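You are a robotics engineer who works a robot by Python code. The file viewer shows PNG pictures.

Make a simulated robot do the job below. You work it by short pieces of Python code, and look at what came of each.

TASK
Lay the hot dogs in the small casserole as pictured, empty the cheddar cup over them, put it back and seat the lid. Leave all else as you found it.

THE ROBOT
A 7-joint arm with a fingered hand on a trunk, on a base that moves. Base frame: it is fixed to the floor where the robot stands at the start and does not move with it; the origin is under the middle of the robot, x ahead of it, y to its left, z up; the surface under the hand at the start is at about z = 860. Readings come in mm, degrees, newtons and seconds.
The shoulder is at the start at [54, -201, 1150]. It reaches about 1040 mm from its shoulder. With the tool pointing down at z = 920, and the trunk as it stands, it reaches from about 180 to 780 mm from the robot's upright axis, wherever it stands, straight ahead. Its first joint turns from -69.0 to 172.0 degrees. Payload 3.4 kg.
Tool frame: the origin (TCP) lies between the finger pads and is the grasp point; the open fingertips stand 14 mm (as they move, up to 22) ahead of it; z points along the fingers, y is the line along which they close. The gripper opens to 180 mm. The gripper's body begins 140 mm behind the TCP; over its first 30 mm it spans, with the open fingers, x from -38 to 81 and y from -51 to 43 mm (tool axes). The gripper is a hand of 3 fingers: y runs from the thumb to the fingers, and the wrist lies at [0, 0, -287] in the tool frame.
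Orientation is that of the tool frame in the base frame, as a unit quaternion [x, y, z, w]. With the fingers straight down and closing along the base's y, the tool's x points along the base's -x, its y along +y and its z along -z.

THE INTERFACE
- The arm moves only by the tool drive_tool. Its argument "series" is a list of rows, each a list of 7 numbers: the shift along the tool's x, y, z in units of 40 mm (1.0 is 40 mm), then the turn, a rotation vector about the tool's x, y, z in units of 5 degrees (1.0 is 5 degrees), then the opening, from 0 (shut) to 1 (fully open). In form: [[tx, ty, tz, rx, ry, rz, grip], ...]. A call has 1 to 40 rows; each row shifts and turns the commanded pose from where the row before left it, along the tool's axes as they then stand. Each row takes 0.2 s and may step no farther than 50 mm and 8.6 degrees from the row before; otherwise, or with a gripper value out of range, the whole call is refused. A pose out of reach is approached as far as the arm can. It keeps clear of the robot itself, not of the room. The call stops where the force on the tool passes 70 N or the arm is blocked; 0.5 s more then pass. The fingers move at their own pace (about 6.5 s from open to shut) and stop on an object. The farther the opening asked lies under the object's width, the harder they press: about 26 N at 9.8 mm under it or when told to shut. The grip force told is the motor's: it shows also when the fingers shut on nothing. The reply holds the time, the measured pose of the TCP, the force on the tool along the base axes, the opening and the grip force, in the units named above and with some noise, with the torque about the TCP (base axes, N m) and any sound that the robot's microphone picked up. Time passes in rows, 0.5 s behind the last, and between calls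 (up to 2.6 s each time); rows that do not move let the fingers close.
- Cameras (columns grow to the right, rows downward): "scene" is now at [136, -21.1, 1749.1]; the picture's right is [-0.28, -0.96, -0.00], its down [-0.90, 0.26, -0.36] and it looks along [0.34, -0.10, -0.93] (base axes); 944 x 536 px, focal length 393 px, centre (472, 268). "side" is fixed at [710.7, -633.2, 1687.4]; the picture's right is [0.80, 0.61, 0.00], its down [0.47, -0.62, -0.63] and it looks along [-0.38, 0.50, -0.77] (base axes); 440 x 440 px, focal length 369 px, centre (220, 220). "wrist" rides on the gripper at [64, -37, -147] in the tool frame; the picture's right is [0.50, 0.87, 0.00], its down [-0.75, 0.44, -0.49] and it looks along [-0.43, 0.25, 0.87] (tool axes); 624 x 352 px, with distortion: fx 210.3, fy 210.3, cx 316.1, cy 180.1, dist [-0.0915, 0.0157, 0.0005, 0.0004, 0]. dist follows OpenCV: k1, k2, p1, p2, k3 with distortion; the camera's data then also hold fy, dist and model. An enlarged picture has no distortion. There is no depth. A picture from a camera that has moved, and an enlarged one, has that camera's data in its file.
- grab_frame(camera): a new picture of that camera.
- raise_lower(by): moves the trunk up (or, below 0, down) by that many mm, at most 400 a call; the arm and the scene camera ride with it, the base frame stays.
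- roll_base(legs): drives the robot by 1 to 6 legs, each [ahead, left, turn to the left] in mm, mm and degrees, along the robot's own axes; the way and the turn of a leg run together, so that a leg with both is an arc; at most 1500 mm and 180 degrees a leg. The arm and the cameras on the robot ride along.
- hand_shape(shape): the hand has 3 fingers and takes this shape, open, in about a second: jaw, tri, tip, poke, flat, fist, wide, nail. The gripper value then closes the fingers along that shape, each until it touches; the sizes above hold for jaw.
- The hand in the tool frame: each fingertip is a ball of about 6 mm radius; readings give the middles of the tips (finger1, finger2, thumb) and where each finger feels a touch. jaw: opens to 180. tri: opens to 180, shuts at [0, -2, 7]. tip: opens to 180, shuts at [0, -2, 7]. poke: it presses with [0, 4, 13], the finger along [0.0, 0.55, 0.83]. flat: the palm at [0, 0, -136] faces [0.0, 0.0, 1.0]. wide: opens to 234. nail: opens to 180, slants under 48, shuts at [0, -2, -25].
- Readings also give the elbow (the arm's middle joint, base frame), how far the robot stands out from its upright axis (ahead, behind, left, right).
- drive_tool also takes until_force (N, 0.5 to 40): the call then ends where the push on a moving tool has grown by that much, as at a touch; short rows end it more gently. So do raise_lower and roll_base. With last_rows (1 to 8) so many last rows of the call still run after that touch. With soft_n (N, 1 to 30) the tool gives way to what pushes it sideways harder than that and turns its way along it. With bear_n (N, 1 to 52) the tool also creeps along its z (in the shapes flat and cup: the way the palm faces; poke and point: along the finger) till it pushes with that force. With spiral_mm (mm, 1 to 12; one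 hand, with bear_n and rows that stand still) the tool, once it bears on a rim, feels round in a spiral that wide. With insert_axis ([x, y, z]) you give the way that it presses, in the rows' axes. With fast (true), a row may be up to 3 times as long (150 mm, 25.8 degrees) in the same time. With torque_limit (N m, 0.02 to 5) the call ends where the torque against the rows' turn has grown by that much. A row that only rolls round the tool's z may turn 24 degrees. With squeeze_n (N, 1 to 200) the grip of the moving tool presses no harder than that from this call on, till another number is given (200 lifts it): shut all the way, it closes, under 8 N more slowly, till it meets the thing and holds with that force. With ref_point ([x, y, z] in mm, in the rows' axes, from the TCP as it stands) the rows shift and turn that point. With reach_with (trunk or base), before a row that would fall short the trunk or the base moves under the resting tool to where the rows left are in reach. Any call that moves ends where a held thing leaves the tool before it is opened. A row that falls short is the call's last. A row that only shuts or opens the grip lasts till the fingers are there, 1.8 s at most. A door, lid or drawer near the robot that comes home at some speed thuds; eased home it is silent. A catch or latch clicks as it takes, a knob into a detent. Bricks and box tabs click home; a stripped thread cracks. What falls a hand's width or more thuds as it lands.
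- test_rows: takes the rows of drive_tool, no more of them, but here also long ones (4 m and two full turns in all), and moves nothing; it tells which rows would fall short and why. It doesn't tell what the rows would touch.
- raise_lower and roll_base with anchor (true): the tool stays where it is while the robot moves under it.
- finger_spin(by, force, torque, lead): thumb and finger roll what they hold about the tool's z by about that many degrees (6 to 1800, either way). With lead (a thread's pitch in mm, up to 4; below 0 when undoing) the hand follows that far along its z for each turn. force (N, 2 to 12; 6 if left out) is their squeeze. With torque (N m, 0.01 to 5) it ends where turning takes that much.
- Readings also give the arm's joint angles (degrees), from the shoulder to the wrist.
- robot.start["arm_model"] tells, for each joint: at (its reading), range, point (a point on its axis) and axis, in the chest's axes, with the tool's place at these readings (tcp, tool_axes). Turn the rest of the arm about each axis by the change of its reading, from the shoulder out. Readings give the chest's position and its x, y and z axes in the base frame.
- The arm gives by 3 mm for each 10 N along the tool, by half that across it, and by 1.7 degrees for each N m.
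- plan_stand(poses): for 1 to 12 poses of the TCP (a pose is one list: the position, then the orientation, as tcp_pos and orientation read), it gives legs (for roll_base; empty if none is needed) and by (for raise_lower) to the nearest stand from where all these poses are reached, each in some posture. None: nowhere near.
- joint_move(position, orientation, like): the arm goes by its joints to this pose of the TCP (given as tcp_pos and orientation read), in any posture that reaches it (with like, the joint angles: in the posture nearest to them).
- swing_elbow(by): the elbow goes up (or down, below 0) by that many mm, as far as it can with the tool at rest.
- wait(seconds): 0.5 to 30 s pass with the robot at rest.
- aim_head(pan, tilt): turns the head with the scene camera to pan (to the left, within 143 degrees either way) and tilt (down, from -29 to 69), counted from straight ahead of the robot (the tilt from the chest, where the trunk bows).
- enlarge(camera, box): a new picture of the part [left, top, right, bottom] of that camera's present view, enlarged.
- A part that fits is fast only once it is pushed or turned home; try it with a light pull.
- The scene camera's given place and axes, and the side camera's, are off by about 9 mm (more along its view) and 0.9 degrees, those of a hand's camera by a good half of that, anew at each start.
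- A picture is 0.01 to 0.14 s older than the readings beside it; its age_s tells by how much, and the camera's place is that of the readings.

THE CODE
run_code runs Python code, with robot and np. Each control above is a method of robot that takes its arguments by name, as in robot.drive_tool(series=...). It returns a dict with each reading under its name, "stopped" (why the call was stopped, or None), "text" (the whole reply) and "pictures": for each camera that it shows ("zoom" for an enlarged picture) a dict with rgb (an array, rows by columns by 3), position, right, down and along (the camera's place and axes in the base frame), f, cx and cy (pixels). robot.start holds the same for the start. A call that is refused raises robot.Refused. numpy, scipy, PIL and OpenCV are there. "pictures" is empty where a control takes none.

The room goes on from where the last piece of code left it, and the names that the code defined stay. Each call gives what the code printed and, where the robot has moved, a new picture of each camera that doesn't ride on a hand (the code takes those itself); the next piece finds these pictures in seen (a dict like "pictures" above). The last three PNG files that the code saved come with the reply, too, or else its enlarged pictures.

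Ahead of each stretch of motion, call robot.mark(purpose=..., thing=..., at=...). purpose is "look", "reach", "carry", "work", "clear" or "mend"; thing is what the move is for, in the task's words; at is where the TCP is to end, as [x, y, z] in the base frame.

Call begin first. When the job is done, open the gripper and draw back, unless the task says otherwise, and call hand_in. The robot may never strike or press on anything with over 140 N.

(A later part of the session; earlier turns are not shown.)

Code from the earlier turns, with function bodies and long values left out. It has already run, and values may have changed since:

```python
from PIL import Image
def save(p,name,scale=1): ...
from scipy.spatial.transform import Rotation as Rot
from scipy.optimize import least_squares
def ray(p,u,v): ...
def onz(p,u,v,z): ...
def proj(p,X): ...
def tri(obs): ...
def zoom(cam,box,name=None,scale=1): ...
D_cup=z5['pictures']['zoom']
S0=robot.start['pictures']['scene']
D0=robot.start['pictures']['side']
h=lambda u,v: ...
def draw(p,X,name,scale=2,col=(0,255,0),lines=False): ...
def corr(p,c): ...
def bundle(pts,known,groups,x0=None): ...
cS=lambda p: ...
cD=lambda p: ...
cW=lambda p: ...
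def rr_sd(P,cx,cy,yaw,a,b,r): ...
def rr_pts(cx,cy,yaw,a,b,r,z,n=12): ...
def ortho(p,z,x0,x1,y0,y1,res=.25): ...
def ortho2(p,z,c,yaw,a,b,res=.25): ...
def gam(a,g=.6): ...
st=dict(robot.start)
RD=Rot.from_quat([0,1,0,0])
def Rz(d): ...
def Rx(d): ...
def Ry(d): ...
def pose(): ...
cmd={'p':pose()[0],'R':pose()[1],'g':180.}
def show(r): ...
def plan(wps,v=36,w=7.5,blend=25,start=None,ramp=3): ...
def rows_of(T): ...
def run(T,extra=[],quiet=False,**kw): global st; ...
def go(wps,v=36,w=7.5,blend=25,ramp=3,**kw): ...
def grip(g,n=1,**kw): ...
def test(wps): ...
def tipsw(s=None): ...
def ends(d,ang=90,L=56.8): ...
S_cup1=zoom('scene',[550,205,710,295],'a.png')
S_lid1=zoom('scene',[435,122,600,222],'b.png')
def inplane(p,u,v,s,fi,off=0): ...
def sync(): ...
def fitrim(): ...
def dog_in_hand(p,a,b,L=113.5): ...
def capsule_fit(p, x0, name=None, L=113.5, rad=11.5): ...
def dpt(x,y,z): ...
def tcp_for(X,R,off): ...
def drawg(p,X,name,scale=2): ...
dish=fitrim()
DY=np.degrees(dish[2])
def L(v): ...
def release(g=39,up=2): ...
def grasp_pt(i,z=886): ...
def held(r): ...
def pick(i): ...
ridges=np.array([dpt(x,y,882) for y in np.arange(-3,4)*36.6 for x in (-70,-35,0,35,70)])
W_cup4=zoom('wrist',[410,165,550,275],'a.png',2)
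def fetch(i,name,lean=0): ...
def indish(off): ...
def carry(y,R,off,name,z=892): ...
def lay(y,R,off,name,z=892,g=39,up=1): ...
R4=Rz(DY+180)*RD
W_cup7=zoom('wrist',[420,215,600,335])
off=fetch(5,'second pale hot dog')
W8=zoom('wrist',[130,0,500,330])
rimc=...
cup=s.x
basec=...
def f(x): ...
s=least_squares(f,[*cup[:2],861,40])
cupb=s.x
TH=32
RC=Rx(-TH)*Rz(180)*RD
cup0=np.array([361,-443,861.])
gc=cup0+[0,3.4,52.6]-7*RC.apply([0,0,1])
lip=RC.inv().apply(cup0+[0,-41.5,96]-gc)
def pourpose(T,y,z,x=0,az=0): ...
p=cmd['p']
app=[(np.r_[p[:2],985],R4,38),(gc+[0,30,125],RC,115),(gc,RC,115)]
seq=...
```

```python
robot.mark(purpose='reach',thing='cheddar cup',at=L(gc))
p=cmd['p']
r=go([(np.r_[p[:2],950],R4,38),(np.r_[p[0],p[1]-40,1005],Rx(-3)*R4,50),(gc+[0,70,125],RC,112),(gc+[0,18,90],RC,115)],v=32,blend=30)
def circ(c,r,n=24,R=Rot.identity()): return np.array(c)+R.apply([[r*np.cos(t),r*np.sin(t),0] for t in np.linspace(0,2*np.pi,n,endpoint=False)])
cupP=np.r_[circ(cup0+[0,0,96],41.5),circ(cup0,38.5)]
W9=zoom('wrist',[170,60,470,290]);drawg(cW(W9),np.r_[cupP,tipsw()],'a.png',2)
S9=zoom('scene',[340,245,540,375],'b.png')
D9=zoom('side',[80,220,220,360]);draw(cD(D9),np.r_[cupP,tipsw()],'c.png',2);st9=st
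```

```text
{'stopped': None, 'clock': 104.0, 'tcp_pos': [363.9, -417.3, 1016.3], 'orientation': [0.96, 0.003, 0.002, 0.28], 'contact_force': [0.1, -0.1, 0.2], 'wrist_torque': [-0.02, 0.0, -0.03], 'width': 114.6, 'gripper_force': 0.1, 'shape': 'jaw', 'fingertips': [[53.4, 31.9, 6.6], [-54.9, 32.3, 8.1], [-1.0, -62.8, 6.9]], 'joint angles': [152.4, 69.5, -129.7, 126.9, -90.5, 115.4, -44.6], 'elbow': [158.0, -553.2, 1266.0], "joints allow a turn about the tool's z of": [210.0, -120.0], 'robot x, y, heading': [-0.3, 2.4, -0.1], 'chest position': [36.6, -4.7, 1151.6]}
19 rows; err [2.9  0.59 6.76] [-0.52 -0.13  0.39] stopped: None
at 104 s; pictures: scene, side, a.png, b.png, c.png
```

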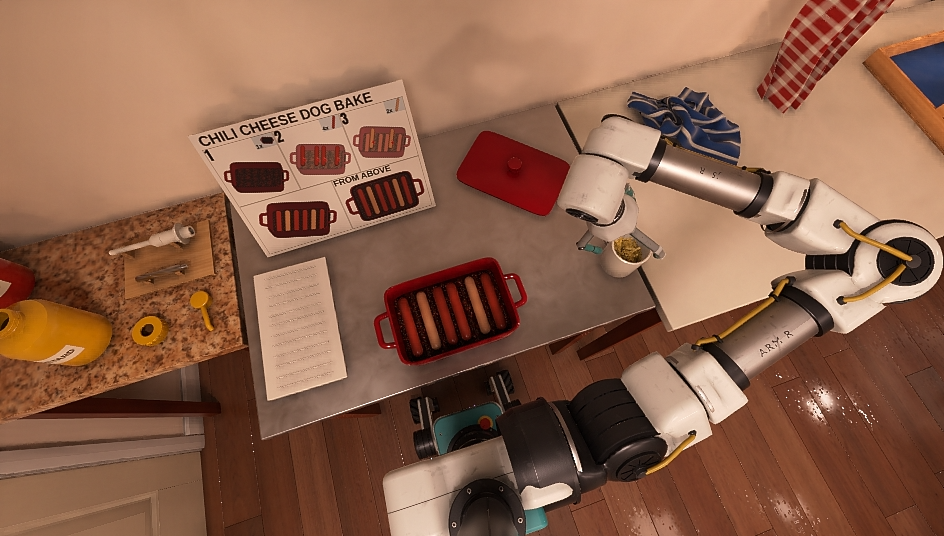

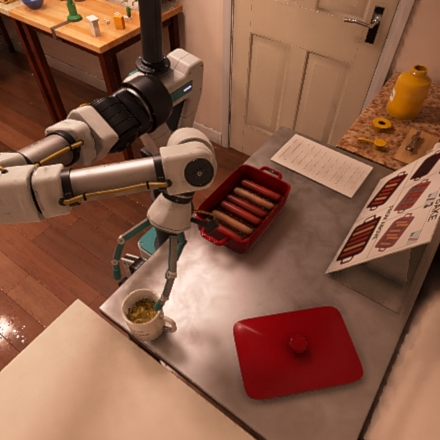

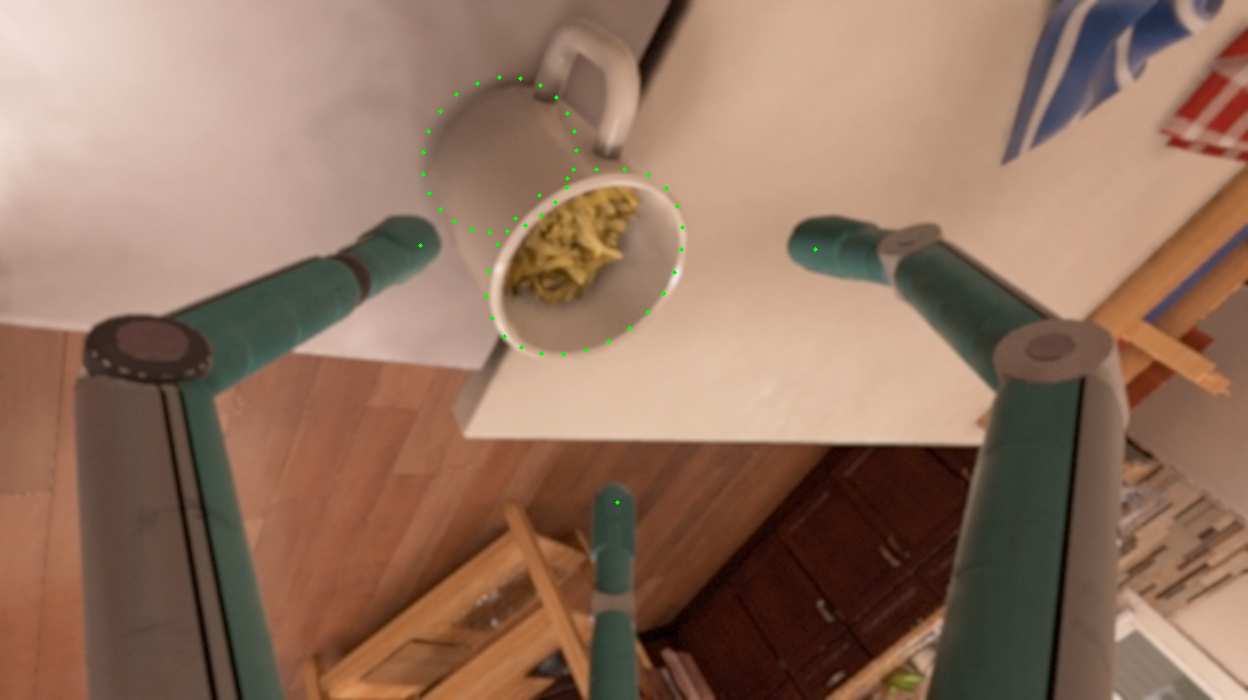

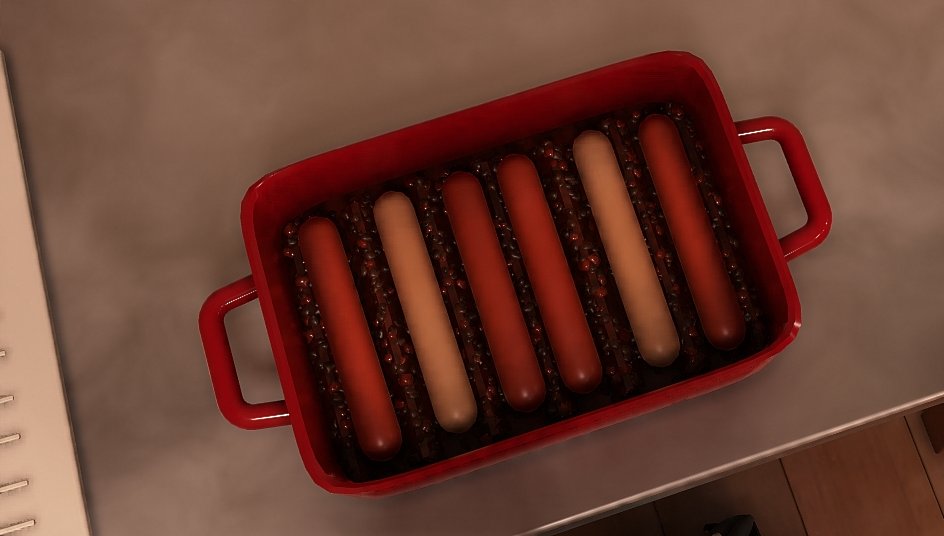

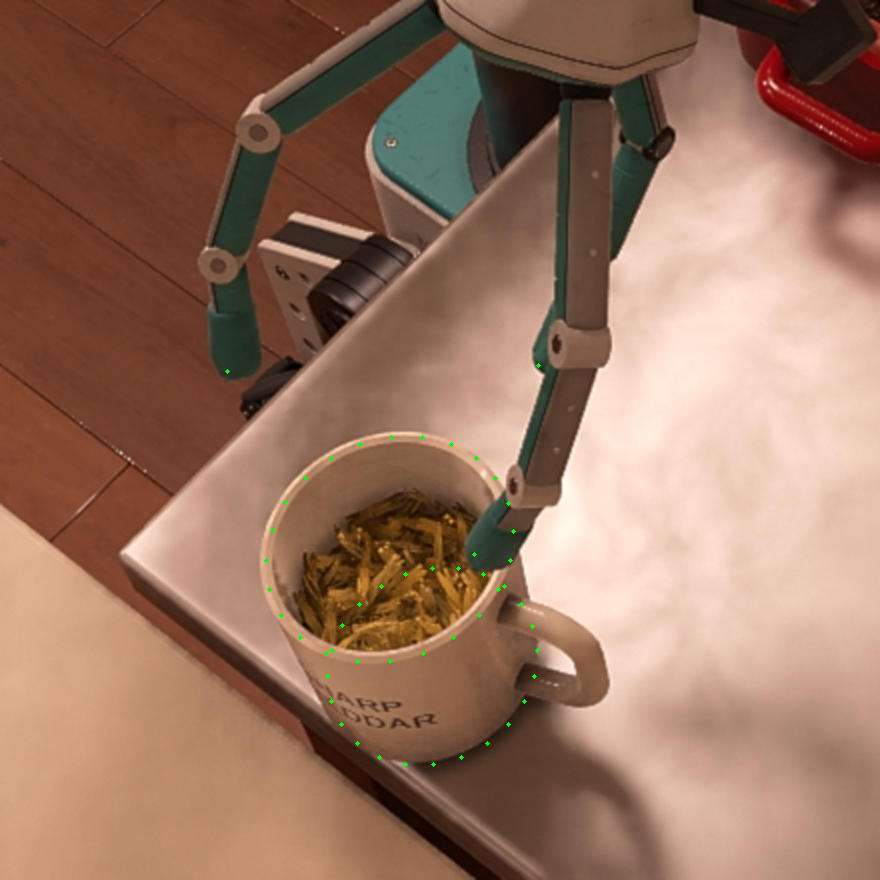

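```python
S_lid9=zoom('scene',[435,122,600,222]);D_dish9=zoom('side',[185,150,300,265])
cup0=np.array([360,-443.5,862.]);gc=cup0+[0,3.4,52.6]-7*RC.apply([0,0,1])
cmd['p']=cmd['p']+[1.5,.5,4]
r=go([(gc+[0,4,35],RC,115),(gc,RC,112)],v=14,blend=15,ramp=2)
cupP=np.r_[circ(cup0+[0,0,96],41.5),circ(cup0,38.5)]
print(tipsw()-cup0,np.linalg.norm((tipsw()-cup0)[:,:2],axis=1))
W10=zoom('wrist',[170,60,470,290]);drawg(cW(W10),np.r_[cupP,tipsw()],'a.png',2)
D10=zoom('side',[90,240,210,360]);draw(cD(D10),np.r_[cupP,tipsw()],'c.png',2)
```

```text
{'stopped': None, 'clock': 106.0, 'tcp_pos': [360.2, -436.8, 922.0], 'orientation': [0.96, 0.004, 0.002, 0.28], 'contact_force': [-0.3, -0.9, 1.3], 'wrist_torque': [0.0, 0.0, 0.02], 'width': 112.5, 'gripper_force': 0.1, 'shape': 'jaw', 'fingertips': [[53.1, 30.8, 6.8], [-54.4, 30.9, 7.8], [0.6, -62.8, 7.1]], 'joint angles': [140.2, 75.5, -130.8, 130.2, -102.9, 109.8, -42.6], 'elbow': [154.4, -563.3, 1216.6], "joints allow a turn about the tool's z of": [210.0, -130.0], 'robot x, y, heading': [-0.3, 2.4, -0.1], 'chest position': [36.4, -6.0, 1151.3]}
8 rows; err [ 0.2  -0.41  1.46] [-0.52 -0.09  0.5 ] stopped: None
[[ 53.54 -22.46  70.91]
 [-53.95 -24.03  69.95]
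 [  0.43  55.84  20.25]] [58.06 59.06 55.84]
at 106 s; pictures: scene, side, a.png, c.png
```

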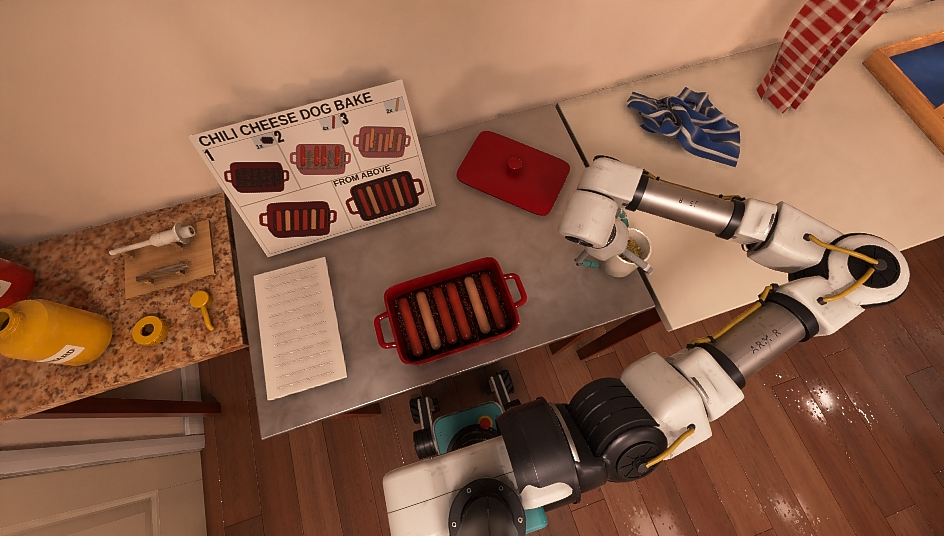

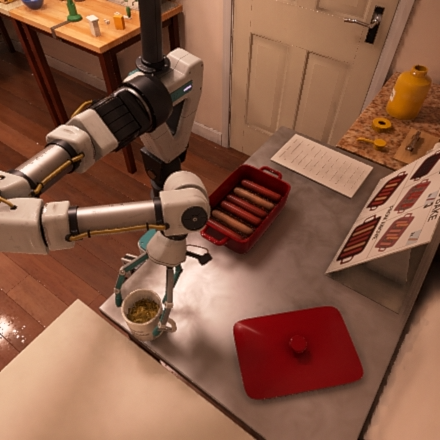

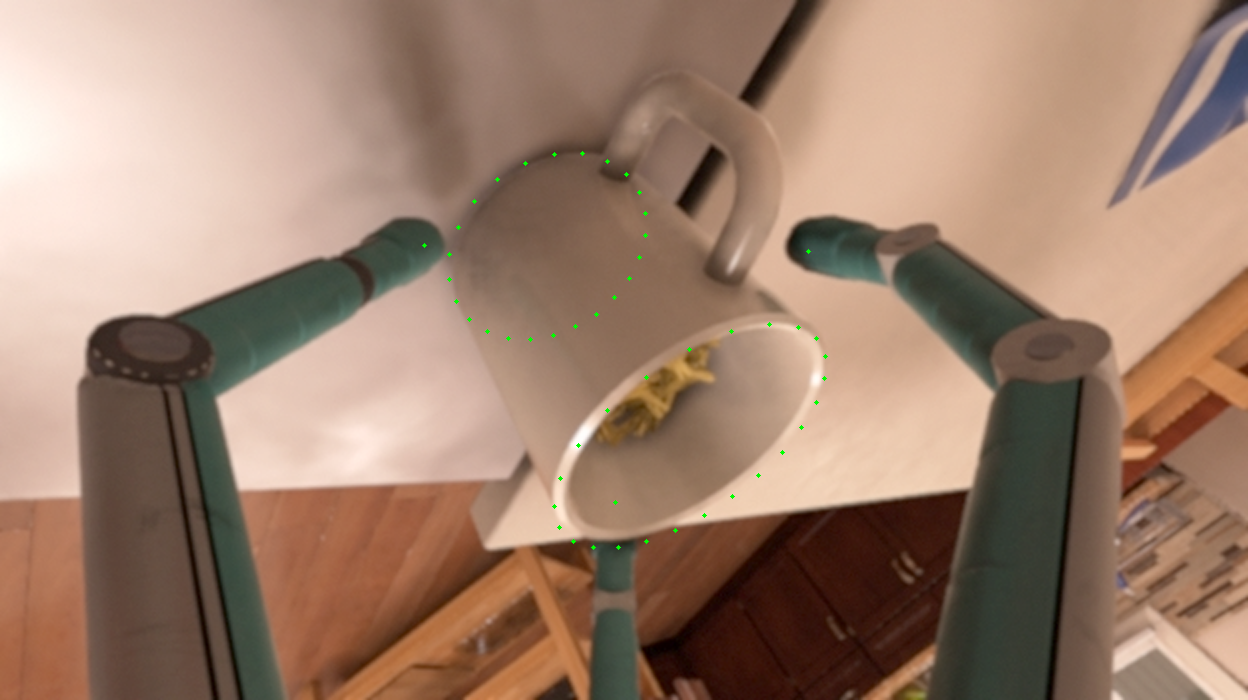

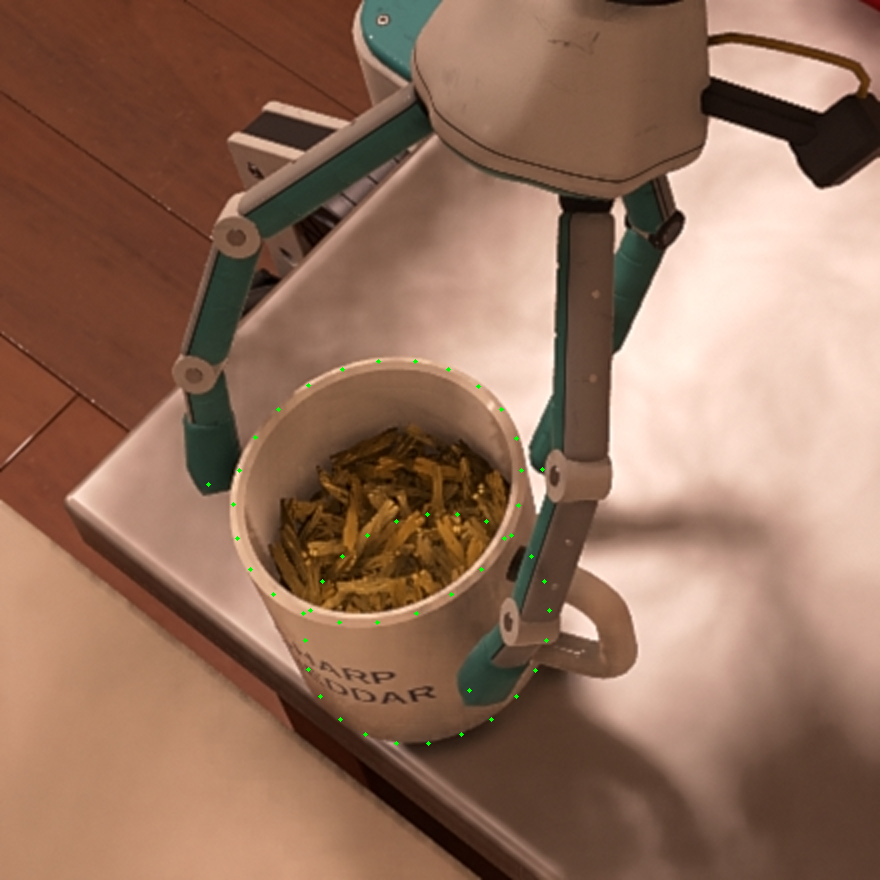

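```python
r=grip(68,n=1,squeeze_n=14)
stG=st
print(tipsw()-cup0,np.linalg.norm((tipsw()-cup0)[:,:2],axis=1))
W11=zoom('wrist',[170,60,470,290]);drawg(cW(W11),np.r_[cupP,tipsw()],'a.png',2)
D11=zoom('side',[90,240,210,360]);draw(cD(D11),np.r_[cupP,tipsw()],'c.png',2)
```

```text
{'stopped': None, 'clock': 107.5, 'tcp_pos': [360.5, -436.7, 922.0], 'orientation': [0.96, 0.004, 0.002, 0.278], 'contact_force': [0.5, 0.2, -1.0], 'mean force': [-0.11, -0.25, 0.06], 'wrist_torque': [0.11, -0.02, 0.01], 'width': 81.8, 'gripper_force': 13.5, 'shape': 'jaw', 'fingertips': [[42.1, 22.7, 7.1], [-44.1, 25.0, 7.0], [-0.1, -44.8, 5.9]], 'touch': [[38.9, 22.8, 7.2], [-40.7, 23.7, 6.1], [-0.7, -41.1, 7.7]], 'joint angles': [140.3, 75.6, -130.8, 130.2, -102.9, 109.8, -42.8], 'elbow': [154.6, -569.6, 1216.5], "joints allow a turn about the tool's z of": [210.0, -130.0], 'robot x, y, heading': [-0.3, 2.4, -0.1], 'chest position': [36.4, -6.2, 1151.3]}
1 rows; err [ 0.5  -0.31  1.46] [-0.3  -0.09  0.5 ] stopped: None
[[ 42.79 -15.81  66.2 ]
 [-43.39 -18.46  67.37]
 [  0.14  41.51  31.07]] [45.62 47.15 41.51]
at 108 s; pictures: scene, side, a.png, c.png
```

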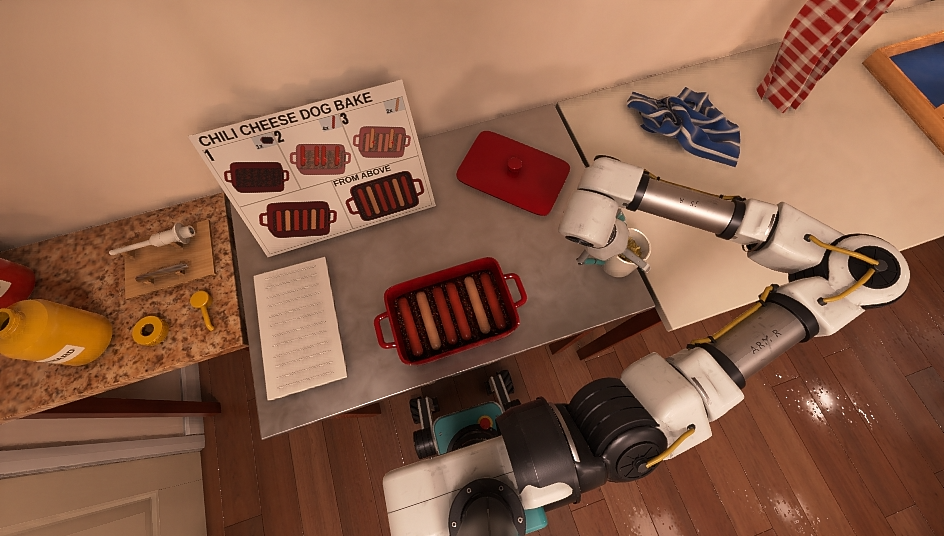

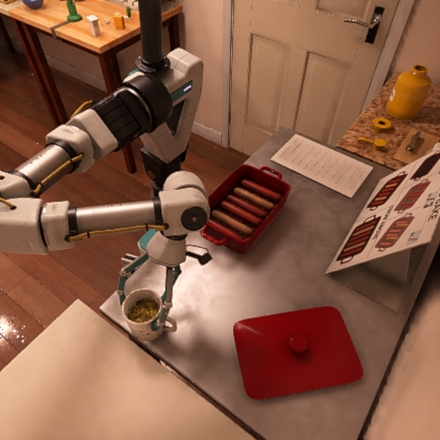

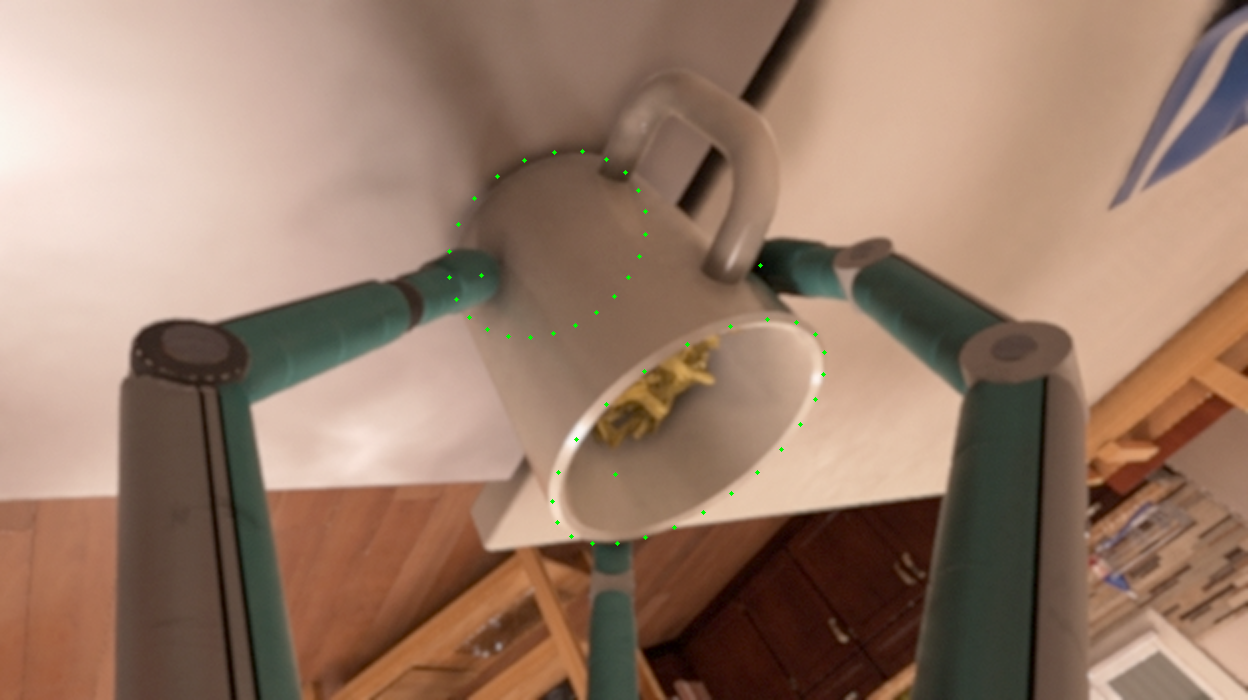

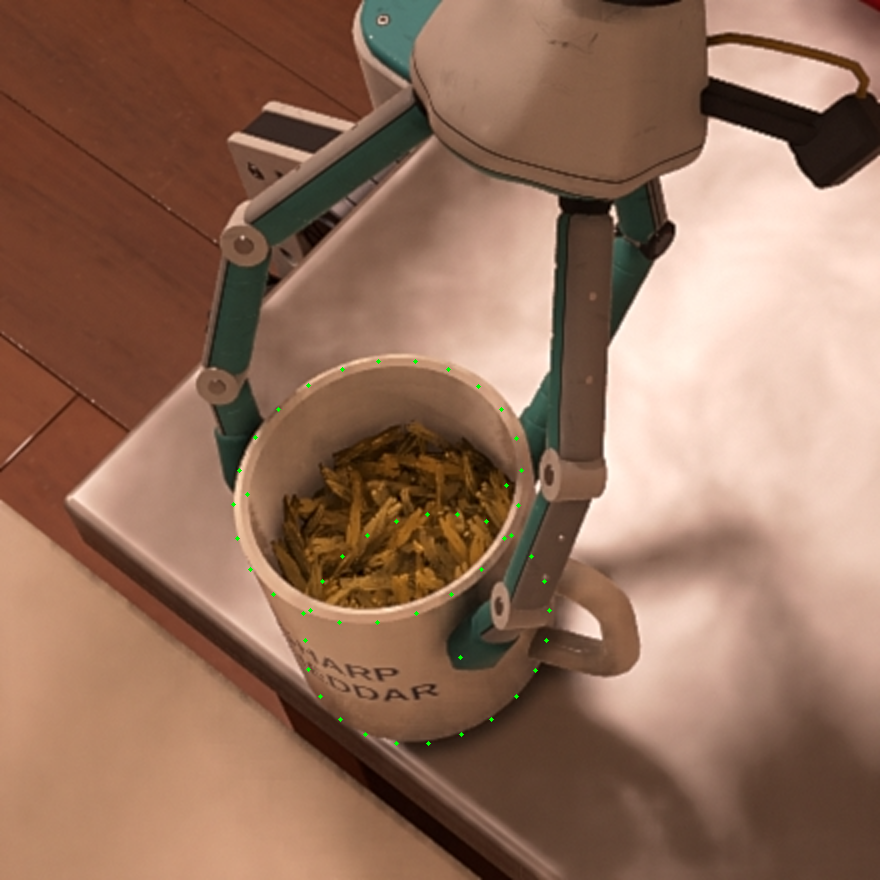

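```python
robot.mark(purpose='carry',thing='cheddar cup',at=L(pourpose(60,90,985)[0]))
r=go([(gc+[0,4,35],RC,68)],v=12,blend=0,ramp=2)
W12=zoom('wrist',[170,60,470,290])
def over(a,b,name): Image.fromarray(gam(np.dstack([a['rgb'][...,0],b['rgb'][...,0],b['rgb'][...,0]]),.7)).resize((a['rgb'].shape[1]*2,a['rgb'].shape[0]*2)).save(name)
over(W11,W12,'a.png')
D12=zoom('side',[90,240,210,360],'c.png',2)
```

```text
{'stopped': None, 'clock': 108.9, 'tcp_pos': [361.1, -432.9, 956.6], 'orientation': [0.96, 0.004, 0.002, 0.278], 'contact_force': [1.2, 0.5, -4.0], 'wrist_torque': [0.07, 0.01, -0.01], 'width': 78.5, 'gripper_force': 14.5, 'shape': 'jaw', 'fingertips': [[40.7, 21.9, 6.8], [-45.3, 24.2, 7.0], [0.0, -42.6, 5.9]], 'touch': [[38.2, 20.9, 6.5], [-42.0, 21.8, 5.9], [-1.0, -39.1, 7.3]], 'joint angles': [145.3, 74.4, -130.2, 129.5, -98.5, 112.7, -44.0], 'elbow': [155.5, -564.5, 1230.8], "joints allow a turn about the tool's z of": [210.0, -120.0], 'robot x, y, heading': [-0.3, 2.4, -0.1], 'chest position': [38.2, -6.9, 1151.1]}
4 rows; err [ 1.1  -0.51  1.06] [-0.3  -0.09  0.5 ] stopped: None
at 111 s; pictures: scene, side, a.png, c.png
```

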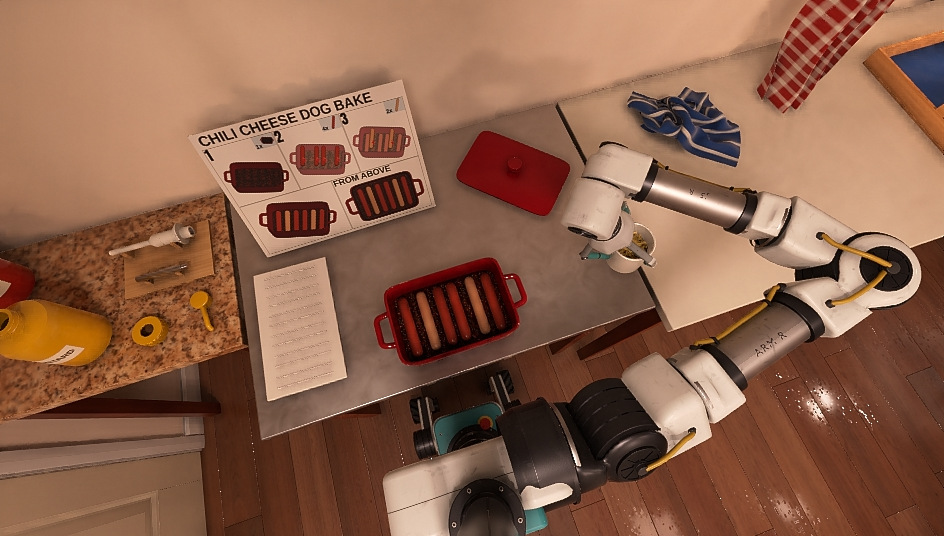

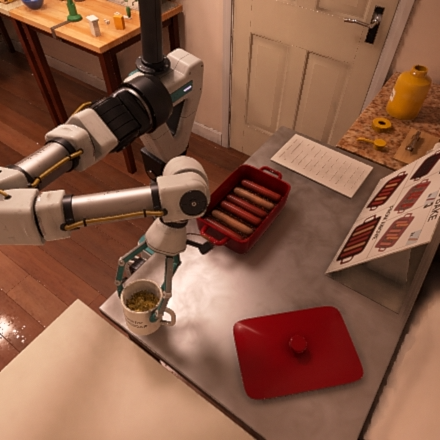

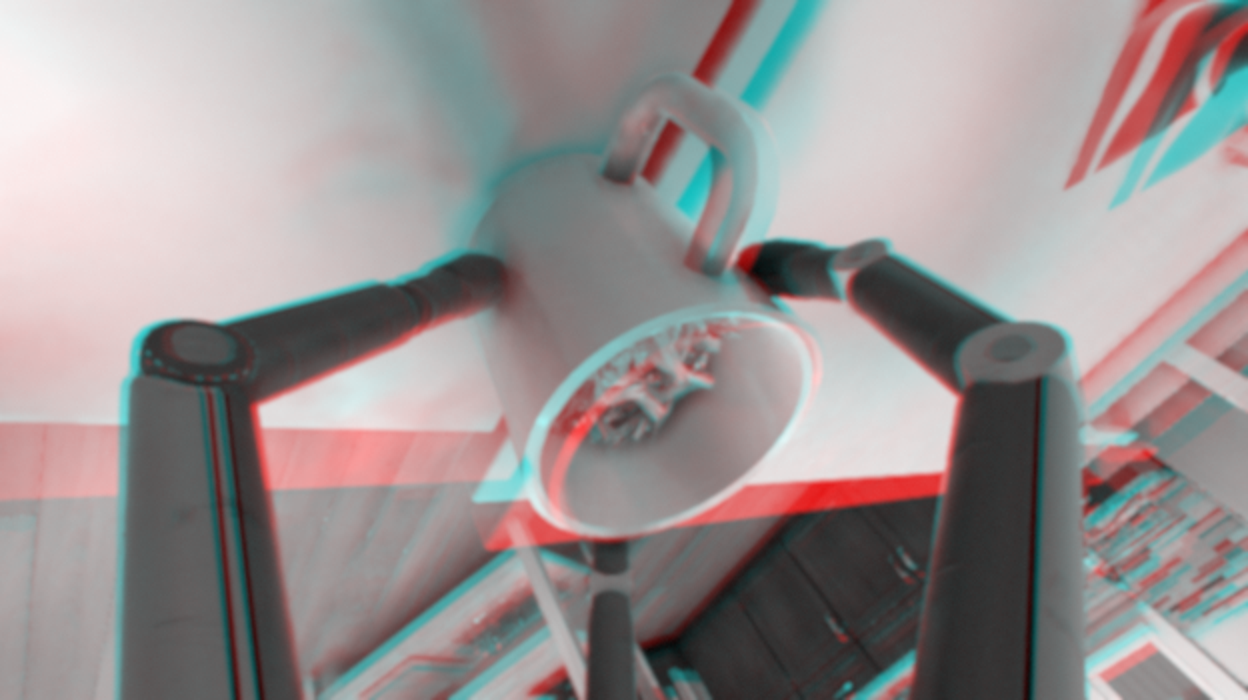

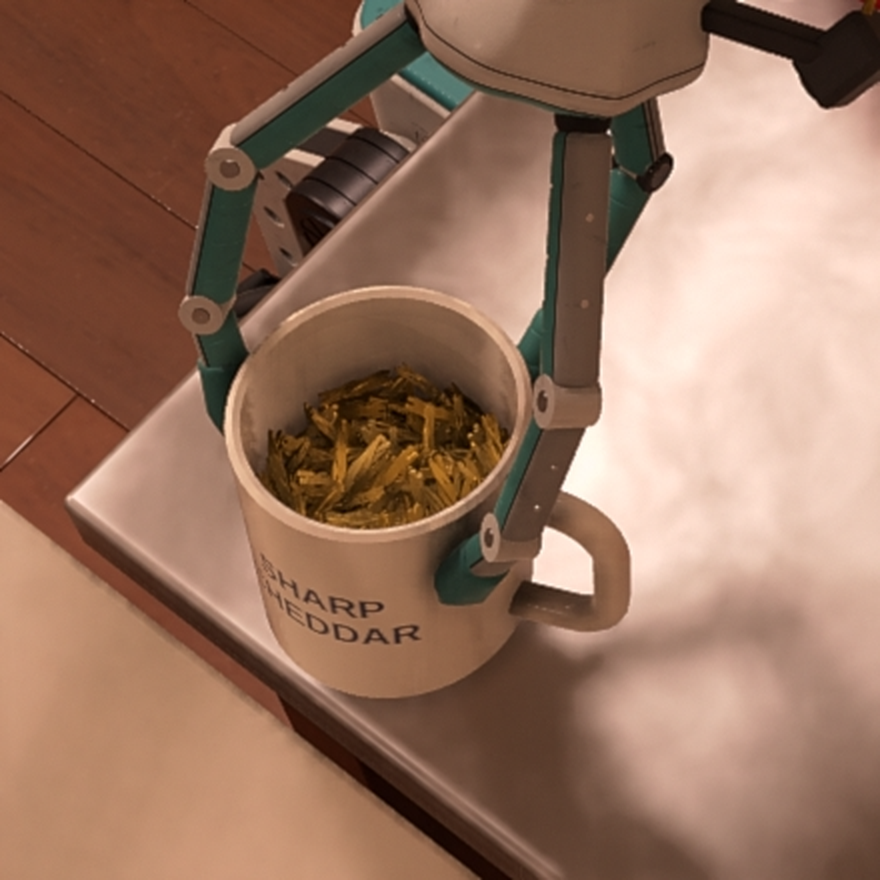

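```python
r=robot.grab_frame(camera='wrist');print(r['text'])
W13=zoom('wrist',[170,60,470,290],'b.png',2)
over(W12,W13,'a.png')
D13=zoom('side',[90,240,210,360],'c.png',2)
```

```text
taken
at 116 s; pictures: b.png, a.png, c.png
```

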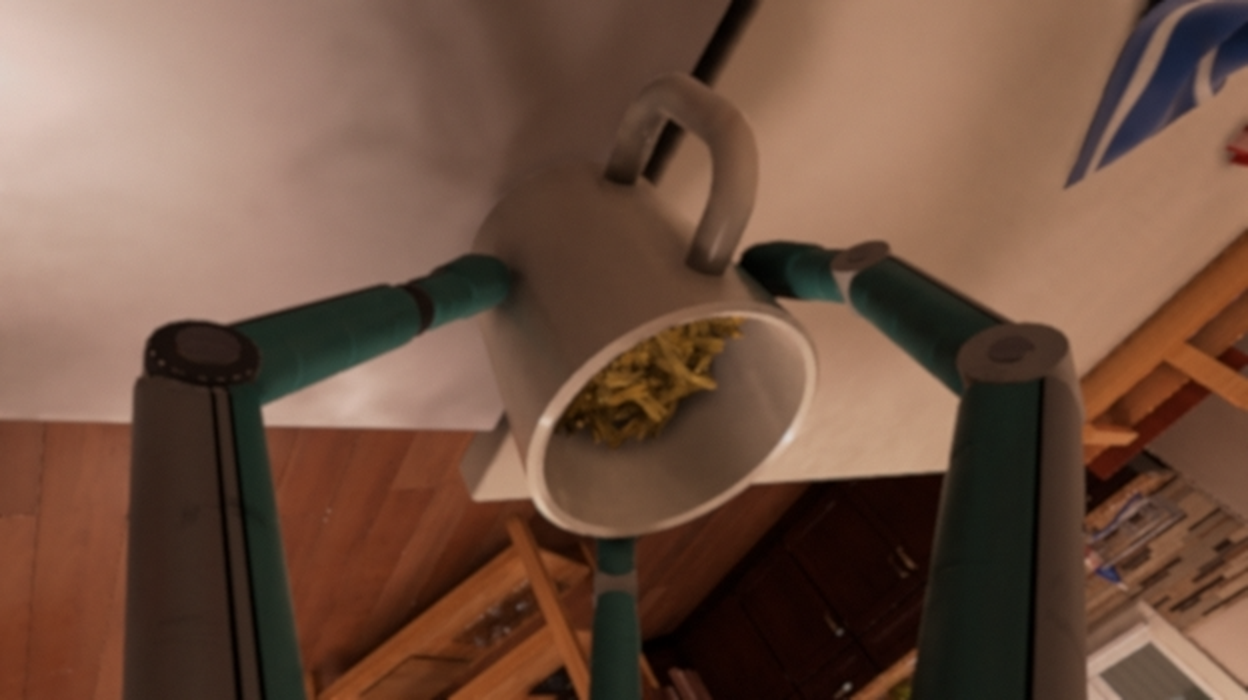

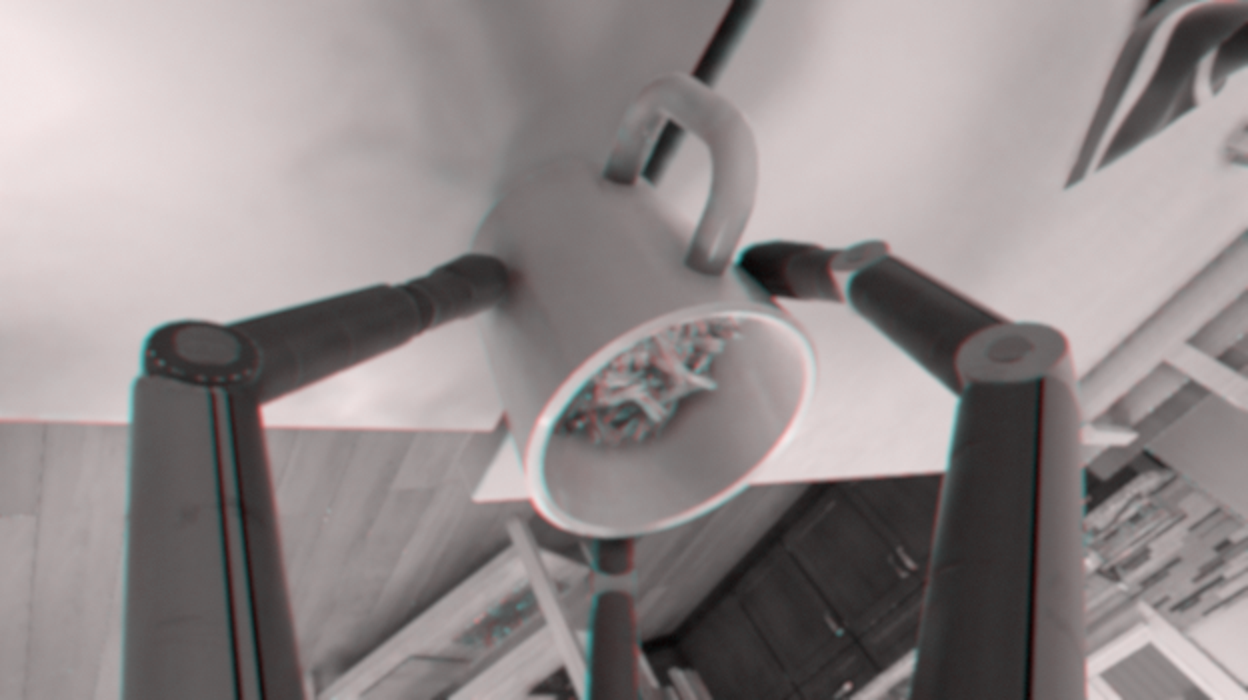

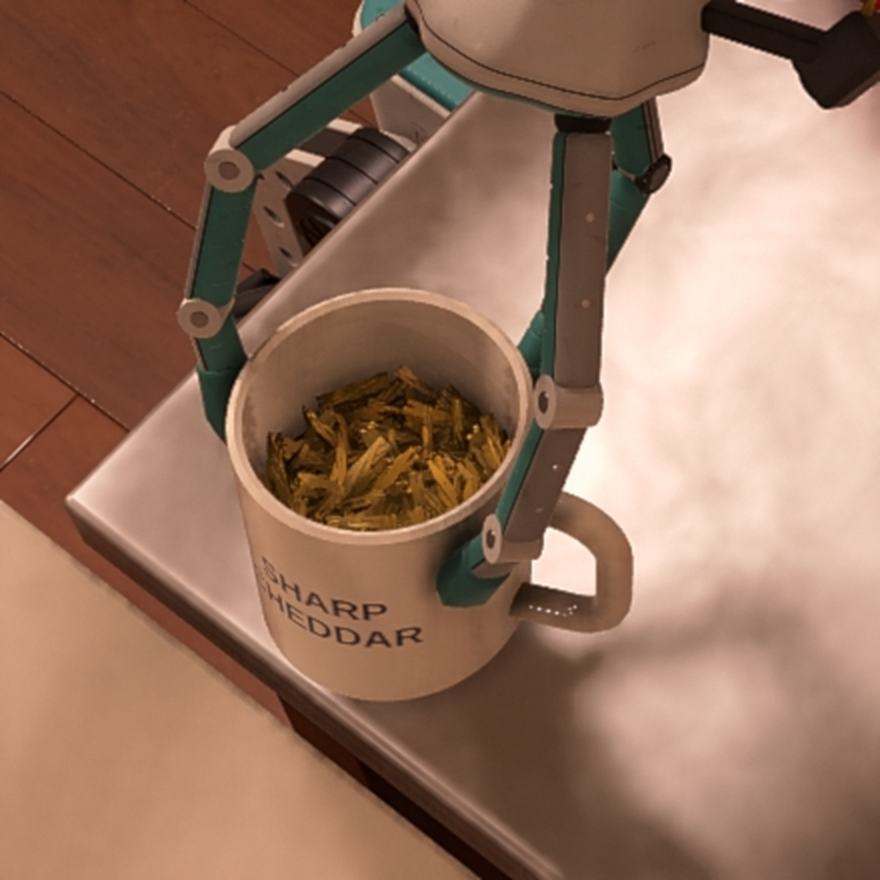

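```python
def cupfit(rimo,roots,baseo,x0,Hh=96.5,rr=41.8):
    # x: rim centre, rotvec (deg) from the start orientation
    ha=np.radians(16);rt={'t':np.array([42*np.cos(ha),42*np.sin(ha),-18.5]),'l':np.array([41*np.cos(ha),41*np.sin(ha),-75.5])}
    def f(x):
        R=Rot.from_rotvec(np.radians(x[3:]));n=R.apply([0,0,1]);r=[]
        for obs,c,rad,wt in((rimo,x[:3],rr,1),(baseo,x[:3]-Hh*n,38.5,.7)):
            P=circ(c,rad,360,R)
            for p,u,v in obs:
                o,d=ray(p,u,v);e=P-o;r.append(wt*np.linalg.norm(e-np.outer(e@d,d),axis=1).min()*np.sign(np.linalg.norm(o+d*((c-o)@n)/(d@n)-c)-rad))
        for k,p,u,v in roots:
            o,d=ray(p,u,v);e=x[:3]+R.apply(rt[k])-o;r+=list(e-d*(e@d))
        return r
    s=least_squares(f,x0,diff_step=None,x_scale=1,jac='3-point');print(s.x,'rms',np.sqrt(np.mean(s.fun**2)).round(2));return s.x
O=lambda p,l:[(p,u/2,v/2) for u,v in l]
x10=cupfit(O(cW(W10),[(551,490),(570,435),(630,372),(700,330),(770,313),(810,325),(826,362),(805,420),(750,478),(680,522),(610,540),(570,530)]),[('t',cW(W10),363,135.5),('l',cW(W10),308.5,84)],[],np.r_[cup0+[0,0,96],.1,.1,.1])
rw=O(cW(W13),[(527,470),(545,408),(600,350),(670,312),(730,301),(790,317),(817,370),(805,425),(755,482),(690,521),(620,537),(560,526)]);ro=[('t',cW(W13),354,131),('l',cW(W13),310.5,86.5)]
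x13w=cupfit(rw,ro,[],np.r_[cup0+[0,6,130],-5,.1,.1])
rd=O(cD(D13),[(226,430),(250,360),(310,308),(390,288),(470,308),(520,360),(533,410),(500,485),(440,533),(370,545),(290,526),(243,483)]);bd=O(cD(D13),[(300,672),(380,700),(460,683),(510,640)])
x13d=cupfit(rd,[],bd,x13w)
x13=cupfit(rw+rd,ro,bd,x13w)
P,R=pose();Rcup=R.inv()*Rot.from_rotvec(np.radians(x13[3:]));cc=R.inv().apply(x13[:3]-P);ax=Rcup.apply([0,0,1])
print('axis in tool',ax,np.degrees(np.arccos(-ax[2])),'rim centre',cc)
```

```text
[ 361.22 -443.23  956.28   -1.25   -0.28   -2.13] rms 0.31
[ 359.84 -435.91  989.97   -8.64    0.55   -0.51] rms 0.36
[ 362.98 -436.36  996.35   -6.93    1.21   -1.61] rms 0.34
[ 360.3  -434.89  990.84   -7.61    0.88   -1.45] rms 0.53
axis in tool [ 0.02  0.42 -0.91] 24.731270007045627 rim centre [ -0.76  19.97 -27.89]
at 116 s; pictures: none, as the robot has not moved
```

```python
fdir=np.array([0,1.,0]);fdir-=ax*(ax@fdir);fdir/=np.linalg.norm(fdir);lip=cc+41.8*fdir;print(lip)
def pourpose(T,y,z,x=0,az=2):
    R=Rz(az)*Rx(T+7.3)*RC;return tcp_for(dpt(x,y,z),R,lip),R
handpts=[circ([0,0,z],r_,16) for z,r_ in [(-140,50),(-170,50),(-200,48),(-240,50),(-287,55),(-340,50)]]
for a in (30,150,270):
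    e=np.array([np.cos(np.radians(a)),np.sin(np.radians(a)),0])
    for r_,z in [(48,7),(62,-30),(74,-80),(55,-110)]: handpts.append(circ(e*r_+[0,0,z],11,8))
handpts.append(circ([64,-37,-150],22,8))
handpts=np.concatenate(handpts)
cuppts=np.concatenate([circ(cc-ax*d,42,24,Rcup) for d in np.linspace(0,97,8)]+[[cc+Rcup.apply([76,22,-d]) for d in(15,45,80)]])
def clear(p,R,pts_):
    X=p+R.apply(pts_);l=Rz(-DY).apply(X-np.r_[dish[:2],0]);sd=rr_sd(X,*dish[:6])
    top=np.where(sd<-14,902,np.where((sd<8)|((abs(l[:,0])<50)&(abs(l[:,1])<172)),932,862))
    return (X[:,2]-top).min()
def chk(T): print('hand',np.array([clear(p,R,handpts) for p,R,g in T]).round(),'\ncup',np.array([clear(p,R,cuppts) for p,R,g in T]).round())
T1=plan([(gc+[0,35,105],Rx(7)*RC,68),(*pourpose(15,-140,1062),68),(*pourpose(45,70,1015),68),(*pourpose(68,88,970),68)],v=28,w=6,blend=35)
chk(T1)
pour=[(*pourpose(*a),68) for a in [(80,85,955),(90,60,950),(100,20,950),(110,-20,950),(120,-45,955),(130,-45,975),(140,-40,1000),(150,-35,1025)]]
chk(pour)
test([T1[i] for i in (4,10,16,-1)]+pour)
r=run(T1)
W14=zoom('wrist',[170,60,470,290]);over(W13,W14,'a.png')
save(robot.grab_frame(camera='wrist')['pictures']['wrist'],'b.png',2)
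D14=zoom('side',[185,120,320,255],'c.png',2)
```

```text
[ -1.14  57.95 -10.42]
hand [ 56.  65.  83. 109. 129. 135. 139. 142. 145.  77.  80.  83. 103. 104.
 107. 124. 126. 126. 122. 118. 101.  99.  99.  74.  63.  56.  46.  41.] 
cup [ 26.  35.  52.  78.  96. 100. 101. 102. 102. 103.  44.  40.  36.  35.
  35.  63.  59.  56.  53.  50.  48.  28.  14.  10.   6.   4.   8.   7.]
hand [ 41.  59.  48.  37.  26.  34.   4. -21.] 
cup [  8.  18.  35.  48.  53.  73.  98. 123.]
every row is in reach
fingertips at the last pose, as now bent (base frame): [[385.0, -76.0, 1063.0], [300.0, -77.0, 1060.0], [345.0, -114.0, 1116.0]]
{'stopped': None, 'clock': 125.9, 'tcp_pos': [338.7, 96.1, 1008.9], 'orientation': [0.934, 0.015, -0.005, -0.357], 'contact_force': [0.5, -7.9, 14.0], 'wrist_torque': [-0.84, 0.06, 0.11], 'width': 80.6, 'gripper_force': 14.3, 'shape': 'jaw', 'fingertips': [[40.2, 23.2, 6.3], [-41.1, 26.5, 5.3], [0.7, -46.6, 6.6]], 'touch': [[36.8, 21.6, 6.2], [-38.0, 25.3, 6.0], [-0.8, -45.9, -7.0]], 'joint angles': [120.0, 43.3, -104.8, 129.7, -66.9, 39.9, -13.7], 'elbow': [331.2, -442.4, 1263.8], "joints allow a turn about the tool's z of": [240.0, -160.0], 'robot x, y, heading': [-0.3, 2.5, -0.1], 'chest position': [35.5, -7.1, 1152.2]}
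27 rows; err [ 0.06 -4.31  6.75] [-1.46 -0.13 -0.19] stopped: None
at 129 s; pictures: scene, side, a.png, b.png, c.png
```

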